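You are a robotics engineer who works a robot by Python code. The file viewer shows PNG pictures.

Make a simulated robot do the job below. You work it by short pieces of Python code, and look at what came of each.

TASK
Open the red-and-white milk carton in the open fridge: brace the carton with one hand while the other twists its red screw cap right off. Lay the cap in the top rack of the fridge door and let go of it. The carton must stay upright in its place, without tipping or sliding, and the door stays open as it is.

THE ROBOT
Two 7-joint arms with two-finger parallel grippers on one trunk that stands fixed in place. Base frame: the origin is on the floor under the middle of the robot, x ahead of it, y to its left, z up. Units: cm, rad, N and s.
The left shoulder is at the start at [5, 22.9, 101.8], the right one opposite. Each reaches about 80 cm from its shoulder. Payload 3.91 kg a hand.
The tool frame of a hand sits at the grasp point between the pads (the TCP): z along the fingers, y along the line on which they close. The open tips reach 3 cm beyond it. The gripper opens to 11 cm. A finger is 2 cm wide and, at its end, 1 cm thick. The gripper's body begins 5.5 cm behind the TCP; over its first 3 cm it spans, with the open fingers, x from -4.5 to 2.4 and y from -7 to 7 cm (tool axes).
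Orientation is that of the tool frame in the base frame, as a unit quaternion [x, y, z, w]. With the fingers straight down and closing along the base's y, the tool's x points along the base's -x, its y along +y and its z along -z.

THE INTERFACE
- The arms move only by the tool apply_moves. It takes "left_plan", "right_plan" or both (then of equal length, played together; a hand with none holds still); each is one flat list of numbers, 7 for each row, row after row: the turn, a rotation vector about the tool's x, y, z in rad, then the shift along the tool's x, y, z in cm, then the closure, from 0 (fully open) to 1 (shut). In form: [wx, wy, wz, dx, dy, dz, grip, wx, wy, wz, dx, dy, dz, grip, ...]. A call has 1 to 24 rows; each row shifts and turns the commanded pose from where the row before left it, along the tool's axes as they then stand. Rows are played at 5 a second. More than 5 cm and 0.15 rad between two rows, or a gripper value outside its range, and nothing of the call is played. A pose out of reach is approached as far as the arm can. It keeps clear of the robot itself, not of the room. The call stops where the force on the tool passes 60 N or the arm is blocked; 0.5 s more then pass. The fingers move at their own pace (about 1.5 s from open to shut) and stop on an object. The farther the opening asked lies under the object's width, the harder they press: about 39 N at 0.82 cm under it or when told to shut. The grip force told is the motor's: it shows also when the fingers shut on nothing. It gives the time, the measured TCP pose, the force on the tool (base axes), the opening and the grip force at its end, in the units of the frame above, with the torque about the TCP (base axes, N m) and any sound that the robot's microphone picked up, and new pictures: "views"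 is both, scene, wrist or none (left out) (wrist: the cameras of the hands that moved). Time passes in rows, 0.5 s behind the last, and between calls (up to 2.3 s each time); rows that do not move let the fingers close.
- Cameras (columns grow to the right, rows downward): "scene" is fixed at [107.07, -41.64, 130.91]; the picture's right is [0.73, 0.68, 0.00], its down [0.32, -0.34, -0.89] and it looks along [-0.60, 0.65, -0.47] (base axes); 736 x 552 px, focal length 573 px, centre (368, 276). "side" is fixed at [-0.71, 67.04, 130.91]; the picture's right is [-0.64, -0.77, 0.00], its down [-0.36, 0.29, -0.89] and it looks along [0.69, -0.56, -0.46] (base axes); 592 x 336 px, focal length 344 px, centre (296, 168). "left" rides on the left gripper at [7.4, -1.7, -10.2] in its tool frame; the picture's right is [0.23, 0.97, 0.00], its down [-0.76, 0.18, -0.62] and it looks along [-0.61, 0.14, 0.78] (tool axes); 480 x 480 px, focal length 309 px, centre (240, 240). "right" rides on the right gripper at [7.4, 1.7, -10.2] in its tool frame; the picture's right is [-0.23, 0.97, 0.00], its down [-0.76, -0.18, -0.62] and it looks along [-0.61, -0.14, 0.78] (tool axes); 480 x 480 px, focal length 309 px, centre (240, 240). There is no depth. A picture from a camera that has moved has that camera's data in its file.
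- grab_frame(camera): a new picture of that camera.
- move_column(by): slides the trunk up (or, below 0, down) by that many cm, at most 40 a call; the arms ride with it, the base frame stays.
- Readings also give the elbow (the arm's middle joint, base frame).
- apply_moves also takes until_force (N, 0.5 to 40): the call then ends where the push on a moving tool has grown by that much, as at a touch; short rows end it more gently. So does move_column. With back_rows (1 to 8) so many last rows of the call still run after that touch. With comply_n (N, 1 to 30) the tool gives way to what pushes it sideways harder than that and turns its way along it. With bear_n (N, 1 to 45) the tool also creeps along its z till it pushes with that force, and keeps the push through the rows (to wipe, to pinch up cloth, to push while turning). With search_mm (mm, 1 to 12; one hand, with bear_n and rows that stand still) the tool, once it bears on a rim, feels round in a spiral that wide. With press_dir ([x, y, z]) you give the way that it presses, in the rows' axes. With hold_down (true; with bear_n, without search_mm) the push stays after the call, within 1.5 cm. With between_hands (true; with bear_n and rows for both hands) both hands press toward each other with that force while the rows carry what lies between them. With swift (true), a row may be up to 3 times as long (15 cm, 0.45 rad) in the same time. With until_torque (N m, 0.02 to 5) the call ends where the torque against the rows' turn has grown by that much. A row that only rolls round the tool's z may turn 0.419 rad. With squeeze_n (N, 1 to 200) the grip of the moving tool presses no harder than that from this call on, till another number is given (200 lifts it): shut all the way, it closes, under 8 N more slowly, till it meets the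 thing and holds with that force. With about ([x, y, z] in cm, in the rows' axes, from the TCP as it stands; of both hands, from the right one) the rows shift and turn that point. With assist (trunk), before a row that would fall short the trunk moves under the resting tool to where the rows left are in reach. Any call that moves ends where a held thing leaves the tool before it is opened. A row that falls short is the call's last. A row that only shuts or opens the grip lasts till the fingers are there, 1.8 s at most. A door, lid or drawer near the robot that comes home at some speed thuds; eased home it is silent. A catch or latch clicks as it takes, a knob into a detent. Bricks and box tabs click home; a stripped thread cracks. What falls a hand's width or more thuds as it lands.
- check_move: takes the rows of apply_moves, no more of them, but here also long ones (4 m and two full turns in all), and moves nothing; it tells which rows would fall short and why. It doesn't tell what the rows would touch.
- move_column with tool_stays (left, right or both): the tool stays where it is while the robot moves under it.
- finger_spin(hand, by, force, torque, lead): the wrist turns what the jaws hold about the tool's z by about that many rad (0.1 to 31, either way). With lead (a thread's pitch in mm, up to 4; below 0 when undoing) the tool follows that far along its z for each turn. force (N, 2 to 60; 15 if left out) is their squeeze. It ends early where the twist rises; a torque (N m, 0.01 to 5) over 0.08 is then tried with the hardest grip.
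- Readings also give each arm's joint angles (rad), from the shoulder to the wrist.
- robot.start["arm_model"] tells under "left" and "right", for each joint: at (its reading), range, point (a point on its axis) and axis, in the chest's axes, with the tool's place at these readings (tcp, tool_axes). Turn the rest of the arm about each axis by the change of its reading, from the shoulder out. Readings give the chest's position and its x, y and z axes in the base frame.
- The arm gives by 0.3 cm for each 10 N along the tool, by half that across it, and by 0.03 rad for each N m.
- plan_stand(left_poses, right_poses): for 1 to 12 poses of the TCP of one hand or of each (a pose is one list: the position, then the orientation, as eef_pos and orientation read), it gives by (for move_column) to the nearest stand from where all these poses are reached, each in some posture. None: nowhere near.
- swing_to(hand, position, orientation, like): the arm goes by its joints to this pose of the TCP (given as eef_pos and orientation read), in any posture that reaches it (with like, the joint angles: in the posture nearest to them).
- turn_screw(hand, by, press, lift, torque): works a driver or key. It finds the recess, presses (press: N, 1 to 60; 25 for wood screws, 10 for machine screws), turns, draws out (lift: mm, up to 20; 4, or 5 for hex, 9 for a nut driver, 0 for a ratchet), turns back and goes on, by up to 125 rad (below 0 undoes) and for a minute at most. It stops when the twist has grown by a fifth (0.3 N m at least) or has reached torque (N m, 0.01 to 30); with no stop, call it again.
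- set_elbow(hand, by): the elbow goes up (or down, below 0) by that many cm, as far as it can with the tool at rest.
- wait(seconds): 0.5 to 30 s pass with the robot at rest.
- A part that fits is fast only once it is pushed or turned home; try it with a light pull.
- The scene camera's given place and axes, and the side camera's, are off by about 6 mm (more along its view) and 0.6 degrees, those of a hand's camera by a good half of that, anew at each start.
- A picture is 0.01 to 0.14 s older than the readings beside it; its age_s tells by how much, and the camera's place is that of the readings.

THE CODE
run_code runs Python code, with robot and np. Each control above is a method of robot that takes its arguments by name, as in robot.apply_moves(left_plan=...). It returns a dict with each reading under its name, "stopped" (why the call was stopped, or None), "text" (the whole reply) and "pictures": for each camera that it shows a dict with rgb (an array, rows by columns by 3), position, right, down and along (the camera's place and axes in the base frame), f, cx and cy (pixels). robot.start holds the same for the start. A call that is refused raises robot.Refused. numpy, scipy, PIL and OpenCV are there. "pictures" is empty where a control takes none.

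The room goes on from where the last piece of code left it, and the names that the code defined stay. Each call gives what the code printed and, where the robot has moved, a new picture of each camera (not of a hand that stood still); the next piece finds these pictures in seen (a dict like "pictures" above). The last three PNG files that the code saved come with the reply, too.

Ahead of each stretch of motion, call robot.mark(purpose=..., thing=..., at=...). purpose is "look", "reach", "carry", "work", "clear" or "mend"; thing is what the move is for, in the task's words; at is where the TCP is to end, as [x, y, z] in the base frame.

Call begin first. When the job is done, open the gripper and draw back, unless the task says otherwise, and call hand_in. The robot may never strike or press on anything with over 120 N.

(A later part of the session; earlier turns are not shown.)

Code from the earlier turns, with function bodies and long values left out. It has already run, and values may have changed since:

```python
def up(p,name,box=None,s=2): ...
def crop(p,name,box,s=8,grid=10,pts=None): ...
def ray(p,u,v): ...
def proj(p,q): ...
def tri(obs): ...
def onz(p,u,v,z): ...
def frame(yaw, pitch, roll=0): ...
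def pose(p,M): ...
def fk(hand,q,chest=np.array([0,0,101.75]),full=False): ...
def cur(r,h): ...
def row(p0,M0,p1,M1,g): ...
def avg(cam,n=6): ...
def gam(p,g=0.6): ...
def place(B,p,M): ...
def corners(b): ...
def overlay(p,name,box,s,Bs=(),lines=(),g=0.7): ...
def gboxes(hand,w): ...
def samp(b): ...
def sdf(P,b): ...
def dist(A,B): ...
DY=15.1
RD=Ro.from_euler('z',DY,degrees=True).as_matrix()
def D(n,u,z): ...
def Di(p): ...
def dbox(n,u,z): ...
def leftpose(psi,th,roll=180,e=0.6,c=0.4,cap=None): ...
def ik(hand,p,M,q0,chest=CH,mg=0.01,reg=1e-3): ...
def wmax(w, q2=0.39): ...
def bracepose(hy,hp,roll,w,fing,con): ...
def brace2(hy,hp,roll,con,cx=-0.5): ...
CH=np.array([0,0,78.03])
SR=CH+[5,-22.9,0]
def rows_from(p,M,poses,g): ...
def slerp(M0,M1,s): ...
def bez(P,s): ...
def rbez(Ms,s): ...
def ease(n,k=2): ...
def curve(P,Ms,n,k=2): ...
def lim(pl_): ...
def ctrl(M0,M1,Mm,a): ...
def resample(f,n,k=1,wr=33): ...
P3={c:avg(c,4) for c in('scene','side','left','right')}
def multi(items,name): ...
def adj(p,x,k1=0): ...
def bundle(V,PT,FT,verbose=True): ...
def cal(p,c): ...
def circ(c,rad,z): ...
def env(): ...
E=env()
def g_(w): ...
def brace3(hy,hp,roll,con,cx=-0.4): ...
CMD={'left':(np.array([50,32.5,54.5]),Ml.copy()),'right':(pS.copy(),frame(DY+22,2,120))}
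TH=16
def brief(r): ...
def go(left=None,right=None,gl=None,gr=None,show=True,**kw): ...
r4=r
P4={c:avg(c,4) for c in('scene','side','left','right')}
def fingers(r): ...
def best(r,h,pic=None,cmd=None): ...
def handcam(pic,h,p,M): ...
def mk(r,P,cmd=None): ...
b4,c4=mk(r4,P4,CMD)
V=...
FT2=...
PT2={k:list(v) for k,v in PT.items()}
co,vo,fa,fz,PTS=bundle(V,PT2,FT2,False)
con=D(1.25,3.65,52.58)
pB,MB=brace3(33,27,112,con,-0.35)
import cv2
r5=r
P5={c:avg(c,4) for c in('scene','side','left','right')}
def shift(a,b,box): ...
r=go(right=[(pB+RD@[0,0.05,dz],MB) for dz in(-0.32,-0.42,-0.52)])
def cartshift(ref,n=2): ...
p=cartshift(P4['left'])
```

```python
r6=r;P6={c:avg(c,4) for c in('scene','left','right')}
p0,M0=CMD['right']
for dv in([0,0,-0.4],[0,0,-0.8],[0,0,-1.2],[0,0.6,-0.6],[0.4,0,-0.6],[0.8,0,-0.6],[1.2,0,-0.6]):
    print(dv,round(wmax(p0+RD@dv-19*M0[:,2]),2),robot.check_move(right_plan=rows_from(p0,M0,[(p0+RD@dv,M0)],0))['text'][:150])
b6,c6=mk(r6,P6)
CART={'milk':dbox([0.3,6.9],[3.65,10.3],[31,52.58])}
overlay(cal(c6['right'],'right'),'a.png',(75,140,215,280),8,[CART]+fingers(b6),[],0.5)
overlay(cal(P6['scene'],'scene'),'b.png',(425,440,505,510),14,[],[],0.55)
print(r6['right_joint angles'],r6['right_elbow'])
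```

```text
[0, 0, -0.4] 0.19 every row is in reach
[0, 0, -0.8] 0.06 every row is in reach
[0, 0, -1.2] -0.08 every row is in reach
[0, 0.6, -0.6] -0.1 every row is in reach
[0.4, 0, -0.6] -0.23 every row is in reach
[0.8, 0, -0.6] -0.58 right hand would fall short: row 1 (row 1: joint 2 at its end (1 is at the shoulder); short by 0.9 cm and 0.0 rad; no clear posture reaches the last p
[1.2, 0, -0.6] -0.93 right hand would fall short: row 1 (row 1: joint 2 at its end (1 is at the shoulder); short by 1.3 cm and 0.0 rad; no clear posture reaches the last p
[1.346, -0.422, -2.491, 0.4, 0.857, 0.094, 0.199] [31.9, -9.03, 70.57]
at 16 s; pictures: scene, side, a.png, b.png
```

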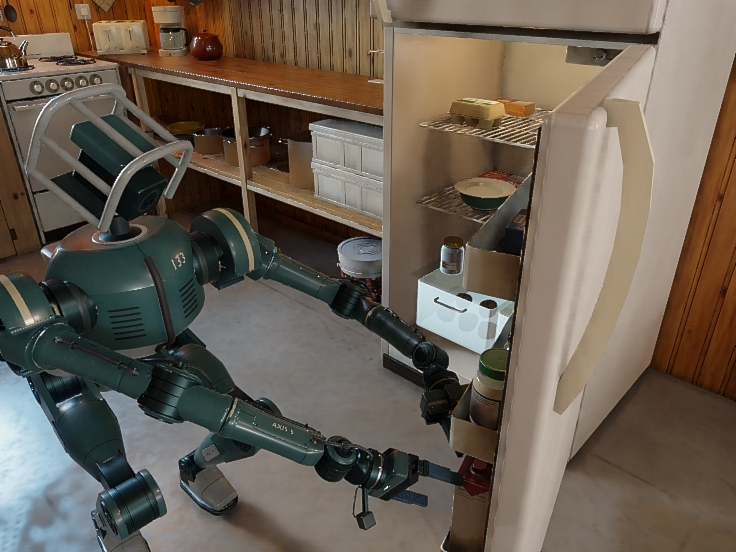

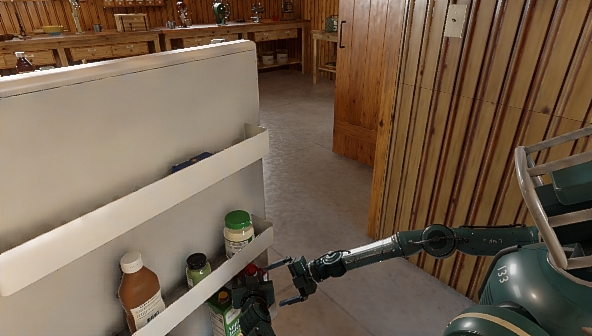

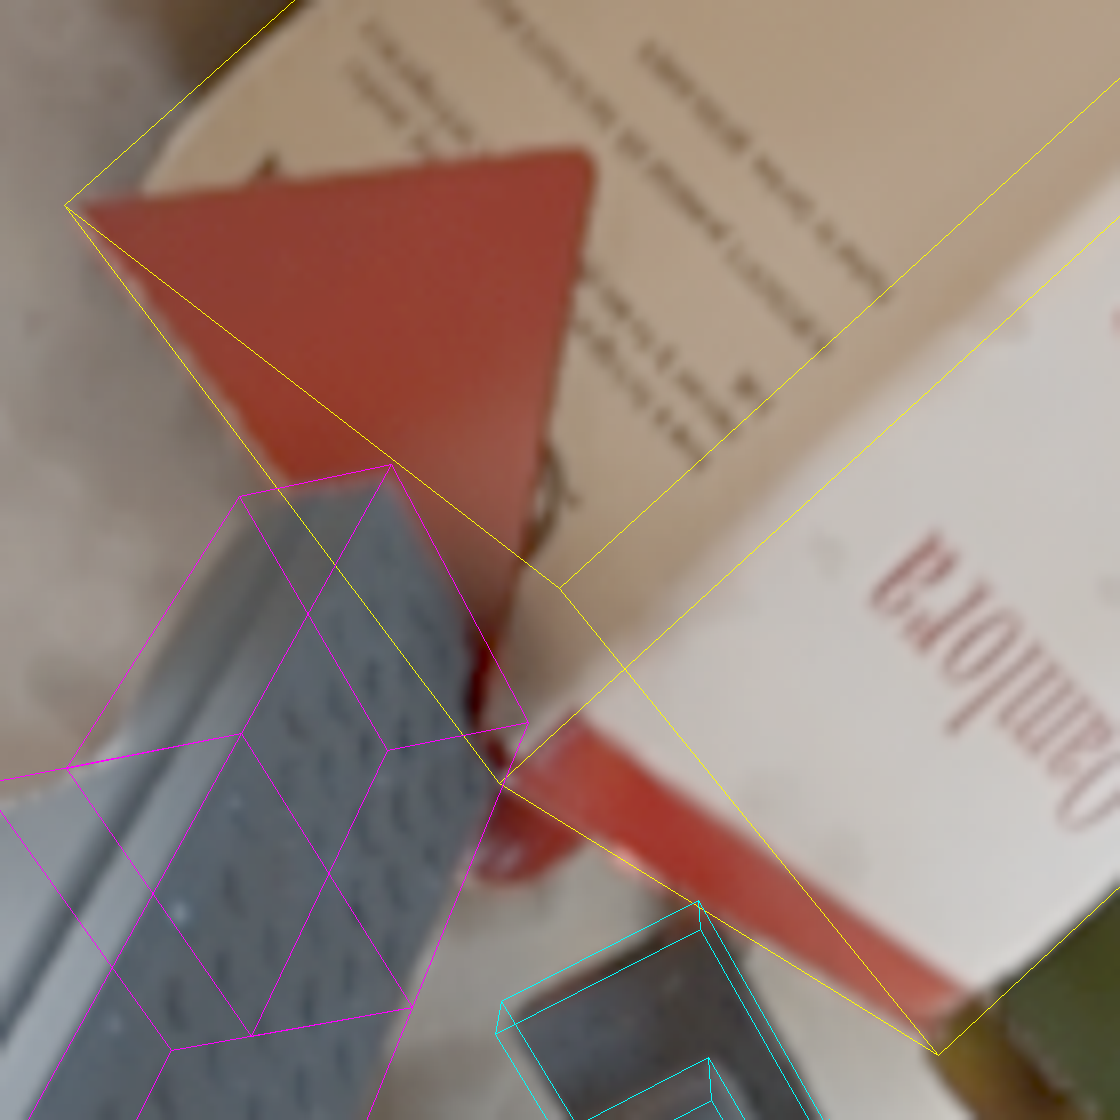

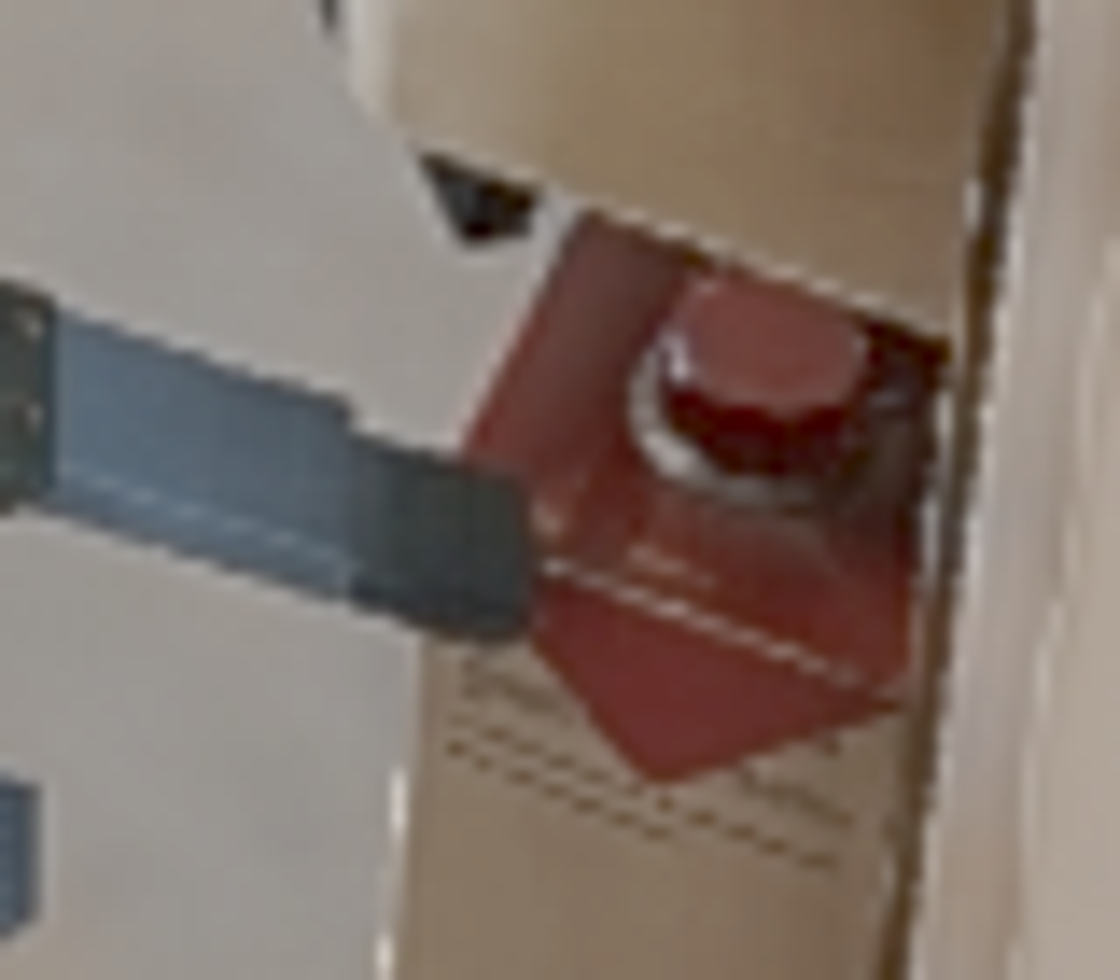

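```python
r=go(right=[(pB+RD@[0,0.05,dz],MB) for dz in(-0.64,-0.76,-0.87,-0.87,-0.87)])
p=cartshift(P4['left'])
multi([(gam(P6['left'],0.5),(125,90,205,180),8),(gam(p,0.5),(125,90,205,180),8)],'a.png')
```

```text
t=17.4 stop=None
 l nuz=[-0.26 10.73 55.32] dev=[ 0.02 -0.07  0.13] rot=[-0.16  0.28 -0.35] F=[-0.6  0.7 -0.5] T=[ 0.    0.01 -0.01] open=3.63 grip=0.2 q=[ 0.67  0.8  -0.65  1.32  1.73 -0.41 -0.8 ]
 r nuz=[-3.89  2.37 48.42] dev=[ 0.04 -0.03  0.01] rot=[ 0.11 -0.19 -0.09] F=[-1.2 -1.   2. ] T=[ 0.07 -0.14 -0.08] open=11.02 grip=0.1 q=[ 1.3  -0.41 -2.37  0.36  0.48  0.09  0.44]
 left_mean force: [0.19, -0.05, 0.42] | right_mean force: [-0.49, -1.55, 1.92] | right joints allow a turn about the tool's z of: [2.793, -4.538] | chest position: [-0.03, 0.08, 78.18]
carton [1.75 0.56 0.98] [1.11 0.65 0.99] juice [-0.59  0.07  1.  ] room [-0.49 -0.32  0.98]
at 17 s; pictures: scene, right, side, a.png
```

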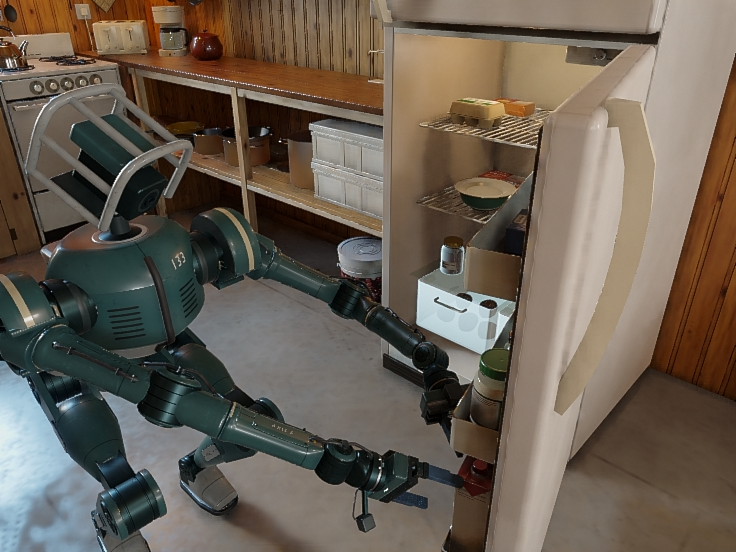

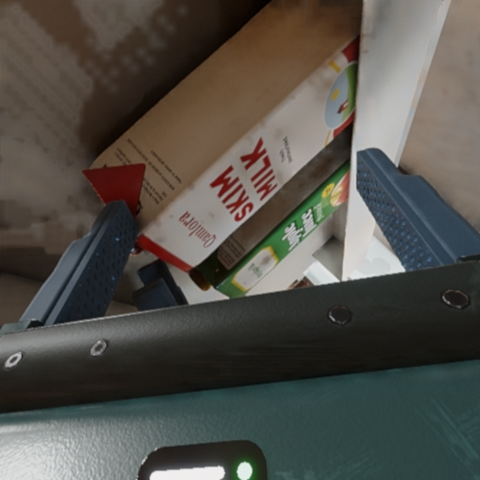

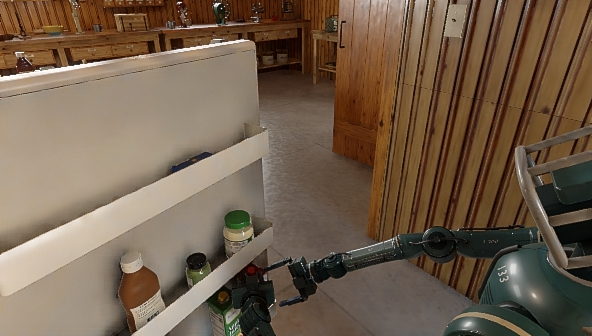

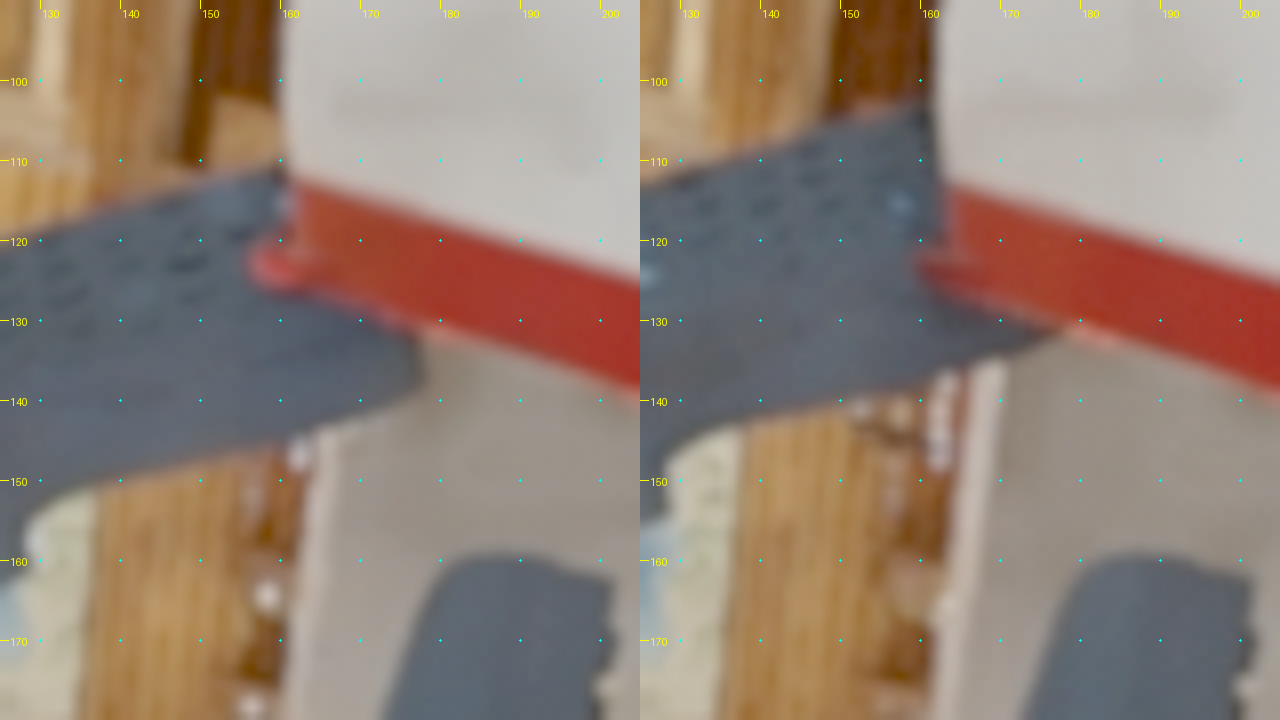

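```python
r7=r;P7={c:avg(c,6) for c in('scene','side','left','right')}
def state(P,ref=None):
    ref=P3 if ref is None else ref
    print('door',shift(ref['scene'],P['scene'],(590,90,665,200)),'mayo',shift(ref['scene'],P['scene'],(476,350,505,425)),'fridge',shift(ref['scene'],P['scene'],(440,90,520,135)),'cap',shift(ref['scene'],P['scene'],(469,460,488,478)),'flap',shift(ref['scene'],P['scene'],(466,486,485,503)))
for P in(P4,P5,P6,P7): state(P)
print(shift(P4['left'],P7['left'],(172,50,255,100)),shift(P4['left'],P7['left'],(280,20,345,130)),shift(P4['left'],P7['left'],(210,150,270,178)),shift(P4['left'],P7['left'],(415,90,475,200)))
print(shift(P4['side'],P7['side'],(220,205,258,245)))
b7,c7=mk(r7,P7)
pt,Mt=cur(b7,'right')
for x in(-0.95,0.95):
    for y in(-5.5,-6.5): print(x,y,Di(pt+Mt@[x,y,3]))
overlay(cal(c7['right'],'right'),'a.png',(60,0,400,300),4,[CART,{'bot':E['bot']}]+fingers(b7)[1:],[],0.5)
multi([(gam(P6['scene'],0.5),(425,400,515,552),7),(gam(P7['scene'],0.5),(425,400,515,552),7)],'b.png')
```

```text
door [-0. -0.  1.] mayo [0.01 0.01 1.  ] fridge [ 0. -0.  1.] cap [0.08 0.11 0.97] flap [-0.03 -0.01  1.  ]
door [ 0. -0.  1.] mayo [0.01 0.   1.  ] fridge [0. 0. 1.] cap [0.06 0.11 0.97] flap [-0.   -0.01  1.  ]
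door [0.01 0.01 1.  ] mayo [0.01 0.01 1.  ] fridge [0. 0. 1.] cap [0.09 0.12 0.97] flap [-0.05 -0.02  1.  ]
door [ 1.16 -0.07  0.98] mayo [0.7  0.41 0.97] fridge [ 0. -0.  1.] cap [0.7  0.42 0.85] flap [0.56 0.3  0.96]
[1.75 0.55 0.98] [1.11 0.66 0.99] [ 1.71 -0.25  0.97] [-0.58  0.08  1.  ]
[-0.34 -0.17  0.96]
-0.95 -5.5 [ 1.07  4.12 51.88]
-0.95 -6.5 [ 1.63  4.03 52.71]
0.95 -5.5 [ 1.76  2.47 51.24]
0.95 -6.5 [ 2.32  2.38 52.07]
at 17 s; pictures: a.png, b.png
```

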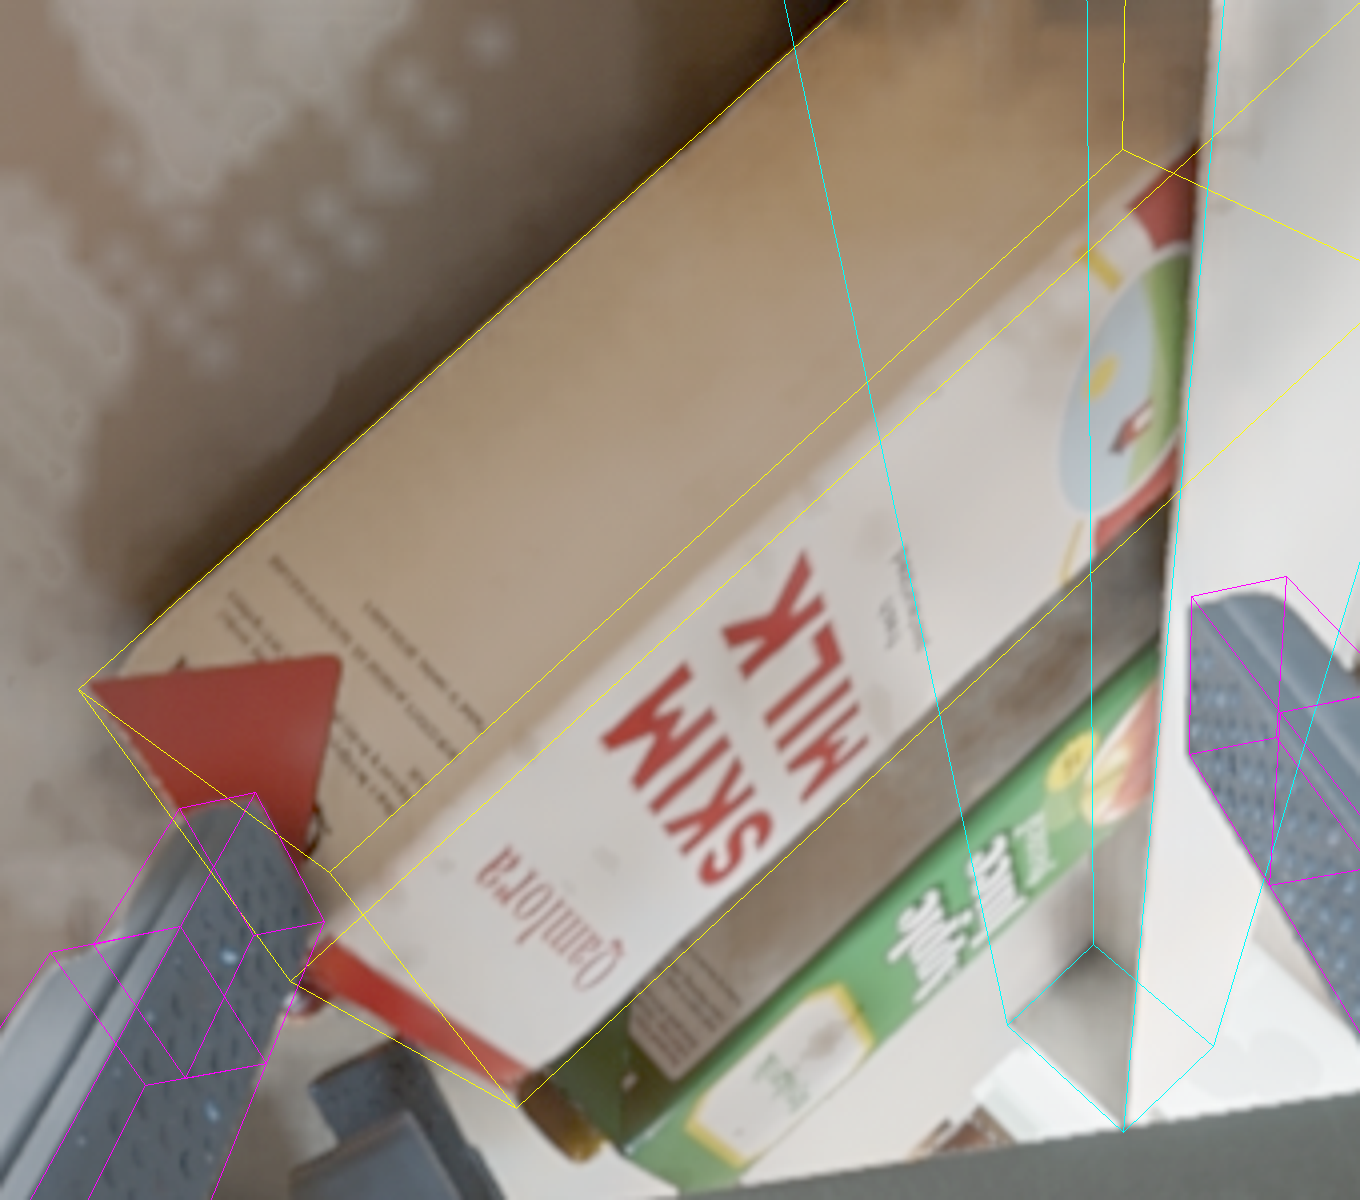

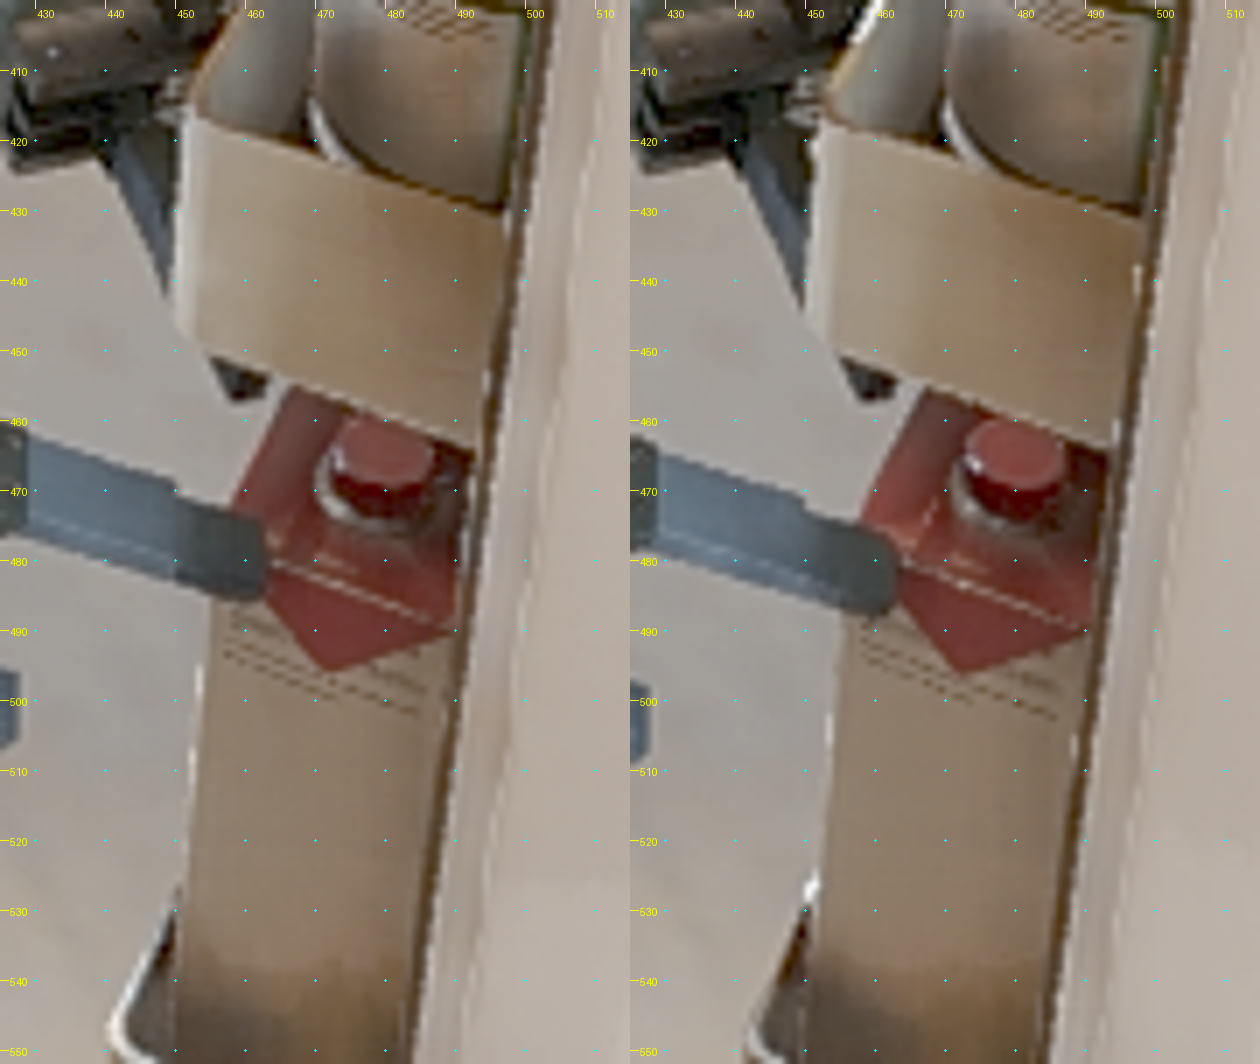

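```python
for rr in(r4,r5,r6,r7):
    t,M,pts,_=fk('right',rr['right_joint angles'],CH,True);print(RD.T@(t-rr['right_eef_pos']),np.linalg.norm(pts[5]-SR),rr['right_joint angles'],rr['trunk travel left (down, up)'])
CAP=D(3.76,6.90,52.6)
def brace4(hy,hp,roll,con):
    M=frame(DY+hy,hp,roll);return con-M@np.array([-0.95,-5.5,3]),M
for nu in((1.5,4.5),(1.4,4.7)):
 for roll in(92,97):
  for hy,hp in((25,31),(28,29),(25,27)):
    p,M=brace4(hy,hp,roll,D(*nu,52.6));GR=place(gboxes('right',11),p,M)
    print(nu,roll,hy,hp,round(wmax(p-[0,0,0.45]-19*M[:,2],0.40),2),[(psi,)+dist(place(gboxes('left',3.0),*leftpose(psi,TH,c=.35)),GR) for psi in (-47,-30,-20,-15)])
```

```text
[ 0.02 -0.1   0.  ] 60.16272032641454 [1.395, -0.384, -2.409, 0.487, 0.855, 0.056, 0.145] [0.0, 50.3]
[-0.08 -0.01 -0.03] 60.46471890605745 [1.36, -0.41, -2.466, 0.426, 0.859, 0.086, 0.182] [0.0, 50.3]
[-0.    0.01 -0.09] 60.57636027074163 [1.346, -0.422, -2.491, 0.4, 0.857, 0.094, 0.199] [0.0, 50.3]
[-0.02 -0.03 -0.07] 60.73487458362785 [1.302, -0.414, -2.372, 0.358, 0.482, 0.094, 0.438] [0.0, 50.3]
(1.5, 4.5) 92 25 31 -0.0 [(-47, 0.29, 'tip-', 'tip-'), (-30, 0.28, 'tip-', 'tip-'), (-20, 0.15, 'tip-', 'tip-'), (-15, 0.06, 'tip-', 'tip-')]
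(1.5, 4.5) 92 28 29 -0.12 [(-47, 0.32, 'tip-', 'tip-'), (-30, 0.29, 'tip-', 'tip-'), (-20, 0.16, 'tip-', 'tip-'), (-15, 0.06, 'tip-', 'tip-')]
(1.5, 4.5) 92 25 27 -0.09 [(-47, 0.35, 'tip-', 'tip-'), (-30, 0.33, 'tip-', 'tip-'), (-20, 0.2, 'tip-', 'tip-'), (-15, 0.1, 'tip-', 'tip-')]
(1.5, 4.5) 97 25 31 0.0 [(-47, 0.32, 'tip-', 'tip-'), (-30, 0.33, 'tip-', 'tip-'), (-20, 0.22, 'tip-', 'tip-'), (-15, 0.13, 'tip-', 'tip-')]
(1.5, 4.5) 97 28 29 -0.07 [(-47, 0.34, 'tip-', 'tip-'), (-30, 0.34, 'tip-', 'tip-'), (-20, 0.22, 'tip-', 'tip-'), (-15, 0.13, 'tip-', 'tip-')]
(1.5, 4.5) 97 25 27 -0.08 [(-47, 0.38, 'tip-', 'tip-'), (-30, 0.38, 'tip-', 'tip-'), (-20, 0.26, 'tip-', 'tip-'), (-15, 0.17, 'tip-', 'tip-')]
(1.4, 4.7) 92 25 31 0.0 [(-47, 0.23, 'tip-', 'tip-'), (-30, 0.15, 'tip-', 'tip-'), (-20, -0.0, 'tip-', 'tip-'), (-15, -0.07, 'fin-', 'tip-')]
(1.4, 4.7) 92 28 29 -0.11 [(-47, 0.25, 'tip-', 'tip-'), (-30, 0.17, 'tip-', 'tip-'), (-20, 0.0, 'tip-', 'tip-'), (-15, -0.05, 'fin-', 'tip-')]
(1.4, 4.7) 92 25 27 -0.08 [(-47, 0.29, 'tip-', 'tip-'), (-30, 0.2, 'tip-', 'tip-'), (-20, 0.04, 'tip-', 'tip-'), (-15, -0.05, 'fin-', 'tip-')]
(1.4, 4.7) 97 25 31 0.01 [(-47, 0.26, 'tip-', 'tip-'), (-30, 0.21, 'tip-', 'tip-'), (-20, 0.06, 'tip-', 'tip-'), (-15, 0.01, 'fin-', 'tip-')]
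(1.4, 4.7) 97 28 29 -0.06 [(-47, 0.28, 'tip-', 'tip-'), (-30, 0.21, 'tip-', 'tip-'), (-20, 0.06, 'tip-', 'tip-'), (-15, 0.0, 'tip-', 'tip-')]
(1.4, 4.7) 97 25 27 -0.08 [(-47, 0.32, 'tip-', 'tip-'), (-30, 0.26, 'tip-', 'tip-'), (-20, 0.1, 'tip-', 'tip-'), (-15, 0.01, 'tip-', 'tip-')]
at 17 s; pictures: none, as the robot has not moved
```

```python
p0,M0=CMD['right'];IC=np.array([-0.95,-5.5,3]);print(Di(p0+M0@IC))
MB=frame(DY+25,30,95)
way=[(0.98,4.07,52.25,.1),(0.97,4.07,52.7,.35),(1.05,4.2,53.0,.65),(1.25,4.45,53.1,.9),(1.42,4.62,53.0,1),(1.45,4.65,52.85,1),(1.45,4.65,52.7,1),(1.45,4.65,52.55,1),(1.45,4.65,52.45,1),(1.45,4.65,52.35,1)]
cr=[]
for a,b,c,s in way:
    M=slerp(M0,MB,s);cr.append((D(a,b,c)-M@IC,M))
print([round(wmax(p-19*M[:,2],0.40),2) for p,M in cr])
t=robot.check_move(right_plan=rows_from(p0,M0,cr,0))['text'];print(t)
if t.startswith('every'):
    robot.mark(purpose='mend',thing='milk carton',at=list(map(float,cr[-1][0])))
    r=go(right=cr);r8=r;P8={c:avg(c,4) for c in('scene','left','right')};state(P8);cartshift(P4['left'])
    b8,c8=mk(r8,P8);pt,Mt=cur(b8,'right');print(Di(pt+Mt@IC))
    multi([(gam(P8['left'],0.5),(135,90,225,190),8),(gam(P8['right'],0.5),(90,170,180,270),8)],'a.png')
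```

```text
[ 1.03  4.22 51.91]
[np.float64(0.5), np.float64(0.71), np.float64(0.73), np.float64(0.51), np.float64(0.27), np.float64(0.19), np.float64(0.14), np.float64(0.1), np.float64(0.07), np.float64(0.04)]
every row is in reach
t=21.7 stop=None
 l nuz=[-0.26 10.73 55.31] dev=[ 0.02 -0.07  0.12] rot=[-0.08  0.23 -0.29] F=[0.1 0.4 0.8] T=[ 0.    0.   -0.01] open=3.63 grip=0.1 q=[ 0.67  0.8  -0.65  1.32  1.73 -0.41 -0.79]
 r nuz=[-3.17  1.9  49.11] dev=[ 0.05 -0.05  0.08] rot=[-0.18  0.   -0.04] F=[-0.3 -0.6  0.9] T=[ 0.01 -0.04 -0.06] open=11.02 grip=0.0 q=[ 1.23 -0.4  -1.78  0.36 -2.    0.22  2.09]
 right joints allow a turn about the tool's z of: [1.047, -5.236] | chest position: [0.0, 0.09, 78.08]
door [2.11 0.04 0.97] mayo [1.29 0.58 0.95] fridge [0. 0. 1.] cap [1.06 0.55 0.78] flap [1.19 0.6  0.96]
carton [2.38 1.42 0.97] [1.17 1.6  0.98] juice [-1.19  0.47  1.  ] room [-0.47 -0.28  0.98]
[ 1.55  4.6  52.41]
at 22 s; pictures: scene, right, side, a.png
```

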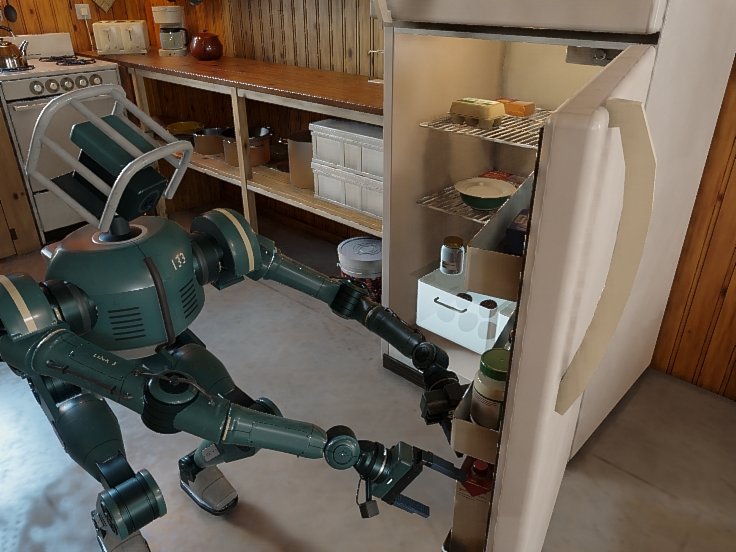

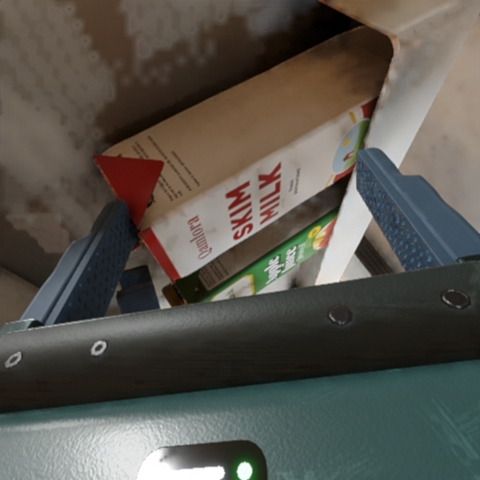

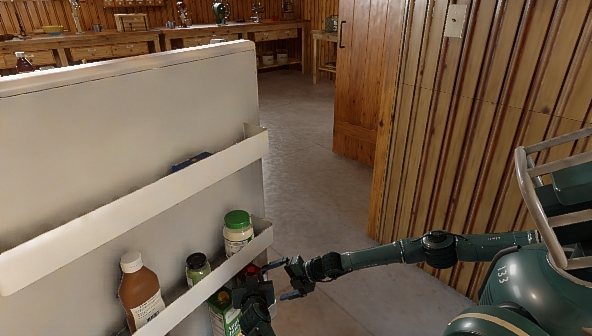

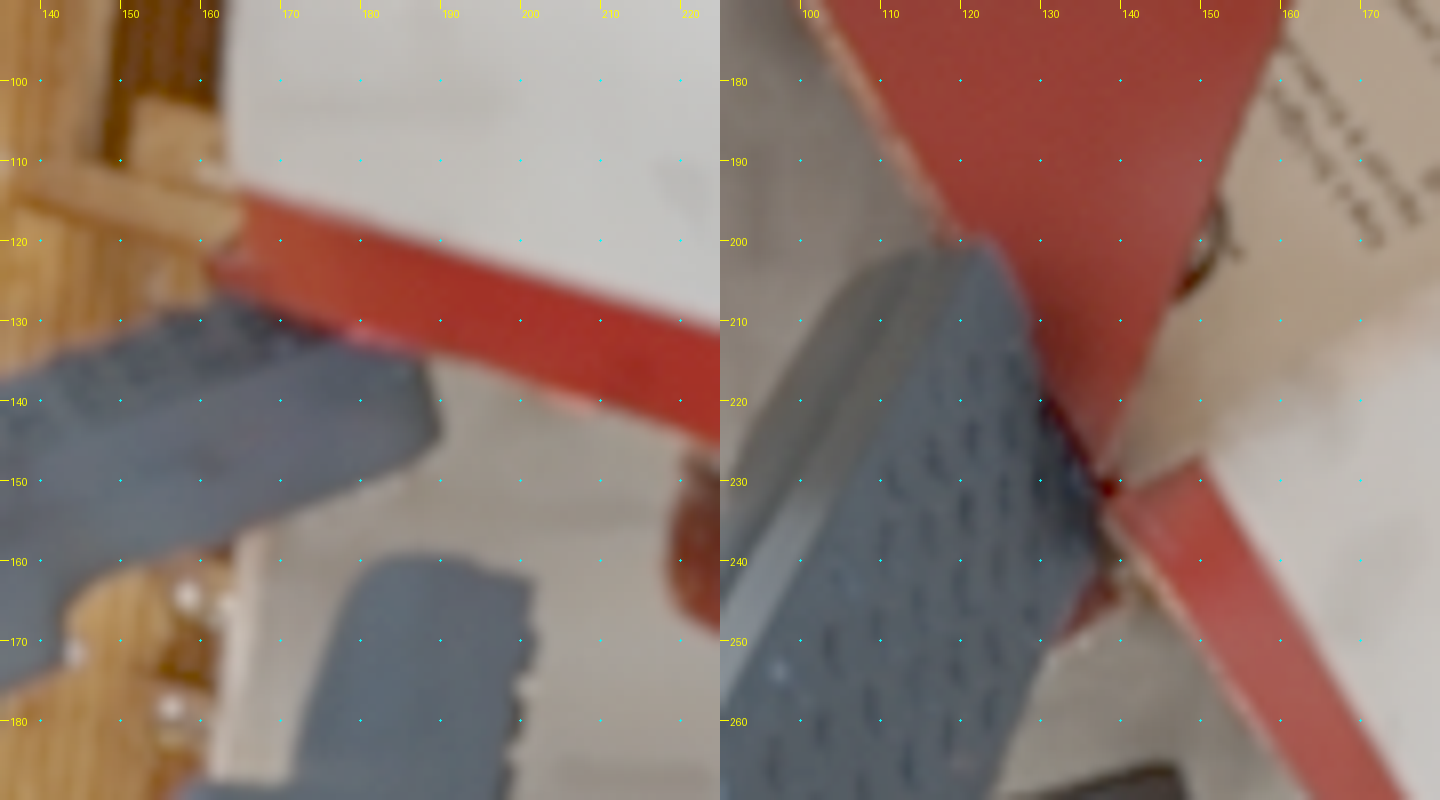

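```python
r=robot.wait(seconds=1.0);print(r['text']);print(RD.T@r['right_mean force'])
```

```text
time: 22.7
left_eef_pos: [65.55, 29.59, 55.31]
left_orientation: [0.207, 0.772, -0.158, 0.58]
left_wrist_force: [-1.0, 0.2, 0.0]
left_mean force: [-0.05, 0.02, 0.01]
left_torque: [-0.04, -0.03, 0.01]
left_opening: 3.63
left_grip_force: 0.1
left_joint angles: [0.668, 0.799, -0.653, 1.323, 1.726, -0.41, -0.794]
left_elbow: [20.05, 44.46, 61.42]
right_eef_pos: [65.05, 20.3, 49.09]
right_orientation: [0.768, -0.399, 0.191, -0.463]
right_wrist_force: [0.7, -0.6, 2.2]
right_mean force: [0.1, -0.17, 1.36]
right_torque: [0.08, -0.09, -0.02]
right_opening: 11.02
right_grip_force: 0.1
right_joint angles: [1.225, -0.398, -1.785, 0.354, -2.007, 0.216, 2.089]
right_elbow: [31.04, -8.93, 67.9]
trunk travel left (down, up): [0.0, 50.3]
chest position: [0.0, 0.09, 78.08]
chest axes: [[1.0, 0.0, 0.0002], [0.0, 1.0, 0.0001], [-0.0002, -0.0001, 1.0]]
[ 0.05 -0.19  1.36]
at 23 s; pictures: scene, side
```

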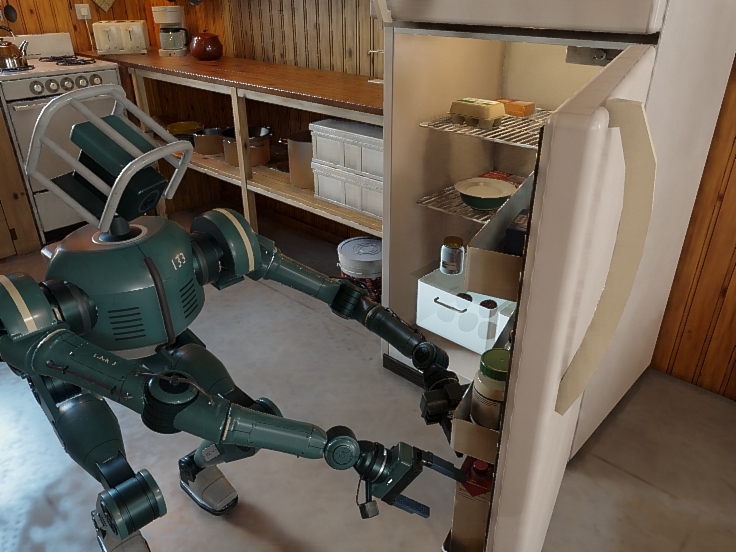

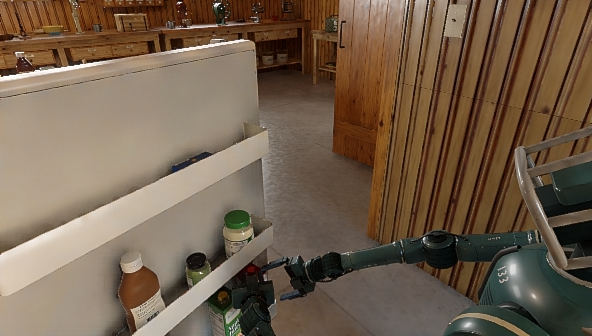

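```python
def rp_(a,b,c): return (D(a,b,c)-MB@IC,MB)
robot.mark(purpose='work',thing='milk carton',at=list(map(float,rp_(1.38,4.63,52.1)[0])))
r=go(right=[rp_(1.43,4.64,52.27),rp_(1.40,4.64,52.18),rp_(1.38,4.63,52.1)])
r9=r;P9={c:avg(c,4) for c in('scene','left','right')};state(P9);cartshift(P4['left'])
b9,c9=mk(r9,P9);pt,Mt=cur(b9,'right');print(Di(pt+Mt@IC))
multi([(gam(P9['left'],0.5),(135,90,225,190),8),(gam(P9['right'],0.5),(90,170,180,270),8)],'a.png')
```

```text
t=23.7 stop=None
 l nuz=[-0.27 10.73 55.33] dev=[ 0.01 -0.07  0.14] rot=[-0.02  0.2  -0.37] F=[-0.4  0.  -0.6] T=[ 0.01  0.02 -0.02] open=3.63 grip=0.0 q=[ 0.67  0.8  -0.65  1.32  1.73 -0.41 -0.79]
 r nuz=[-3.04  1.85 48.87] dev=[ 0.25 -0.09  0.09] rot=[ 0.1  -0.45 -0.01] F=[-0.3 -0.4  6.1] T=[ 0.16 -0.41 -0.02] open=11.02 grip=0.5 q=[ 1.22 -0.4  -1.78  0.35 -2.    0.21  2.09]
 right joints allow a turn about the tool's z of: [1.047, -5.236] | chest position: [-0.01, 0.08, 78.08]
door [2.41 0.12 0.96] mayo [1.47 0.61 0.95] fridge [0. 0. 1.] cap [1.11 0.68 0.77] flap [1.33 0.7  0.97]
carton [3.06 0.46 0.98] [1.78 0.6  0.98] juice [-0.76 -0.39  1.  ] room [-0.44 -0.34  0.98]
[ 1.58  4.59 52.31]
at 24 s; pictures: scene, side, a.png
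```

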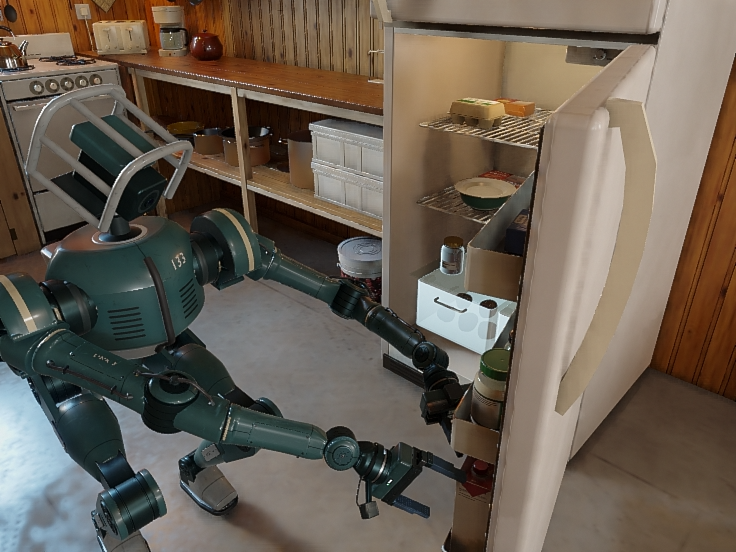

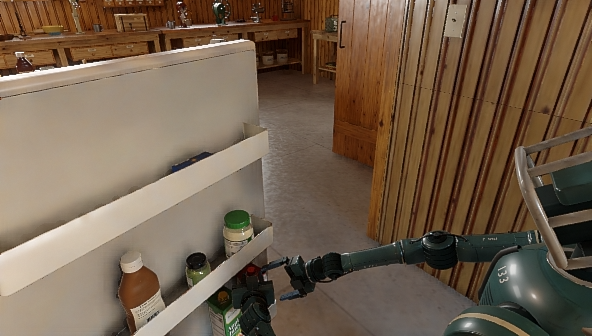

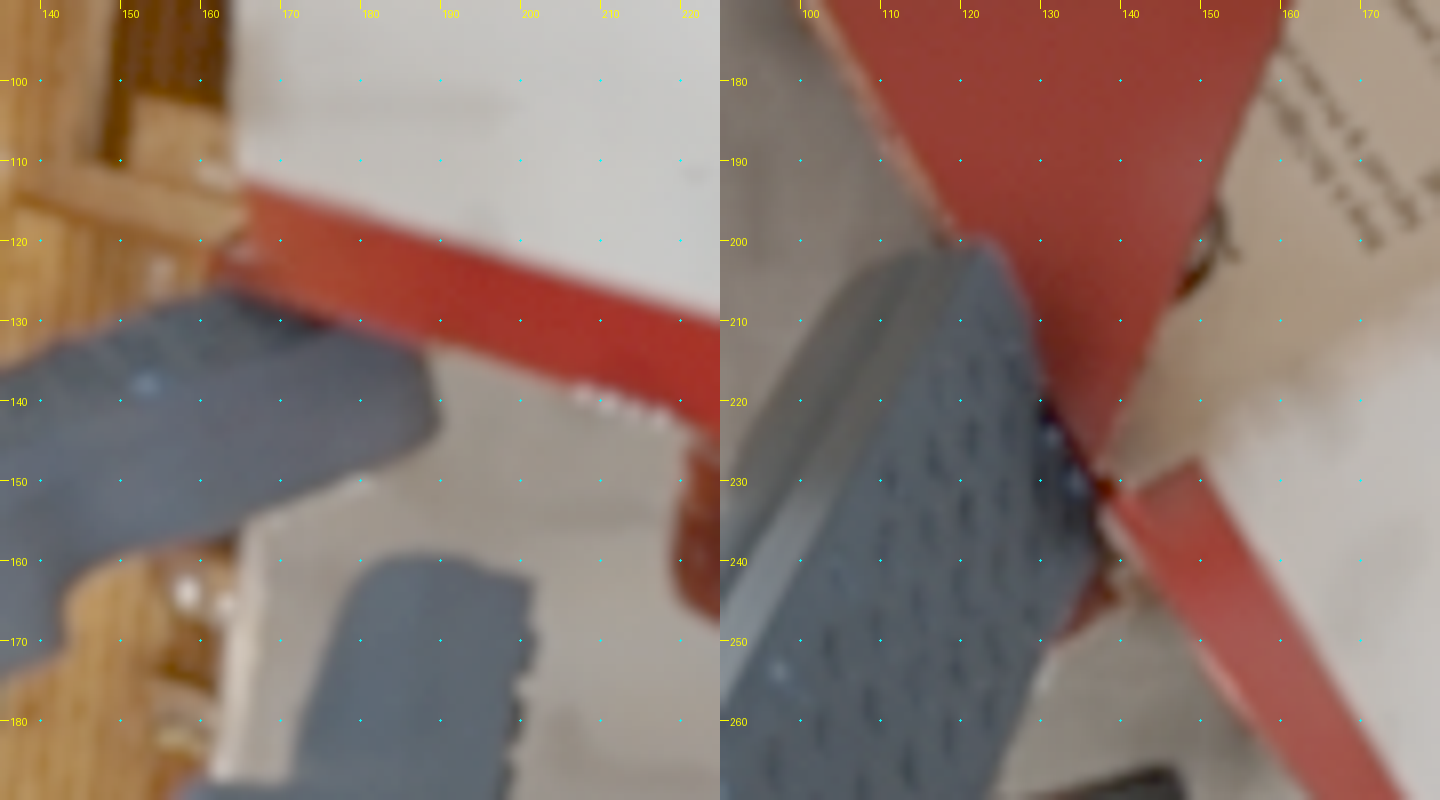

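```python
r=go(right=[rp_(1.32,4.61,51.95),rp_(1.24,4.59,51.8),rp_(1.14,4.58,51.65),rp_(1.04,4.56,51.55),rp_(0.96,4.56,51.5)])
r10=r;P10={c:avg(c,4) for c in('scene','left','right')};state(P10);cartshift(P4['left'])
b10,c10=mk(r10,P10);pt,Mt=cur(b10,'right');print(Di(pt+Mt@IC))
print('right cam top',shift(P9['right'],P10['right'],(95,145,200,200)),'low',shift(P9['right'],P10['right'],(320,115,352,160)),'rack',shift(P9['right'],P10['right'],(370,10,420,80)))
multi([(gam(P10['left'],0.5),(135,90,225,190),8),(gam(P10['right'],0.5),(90,170,180,270),8)],'a.png')
```

```text
t=24.9 stop=None
 l nuz=[-0.33 10.87 55.38] dev=[-0.05  0.07  0.19] rot=[-0.    0.18 -0.22] F=[-0.5  0.2 -0.4] T=[ 0.02 -0.01 -0.01] open=3.63 grip=0.1 q=[ 0.67  0.8  -0.65  1.32  1.73 -0.41 -0.8 ]
 r nuz=[-3.48  1.89 48.7 ] dev=[0.24 0.03 0.52] rot=[ 0.51 -1.31  0.17] F=[-0.2  0.1 11.3] T=[ 0.28 -0.59  0.02] open=11.02 grip=0.1 q=[ 1.22 -0.38 -1.8   0.38 -2.15  0.19  2.23]
 right joints allow a turn about the tool's z of: [1.047, -5.585] | chest position: [-0.05, 0.07, 78.08]
door [2.75 0.24 0.96] mayo [1.63 0.72 0.95] fridge [ 0. -0.  1.] cap [1.05 0.91 0.76] flap [1.17 1.41 0.96]
carton [-0.75 -5.51  0.47] [ 3.53 -4.3   0.98] juice [ 0.23 -2.65  1.  ] room [-0.39 -0.49  0.99]
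[ 1.15  4.6  52.12]
right cam top [-3.32 -3.87  0.98] low [-2.93 -0.99  0.94] rack [-3.89 -1.92  0.98]
at 25 s; pictures: scene, right, side, a.png
```

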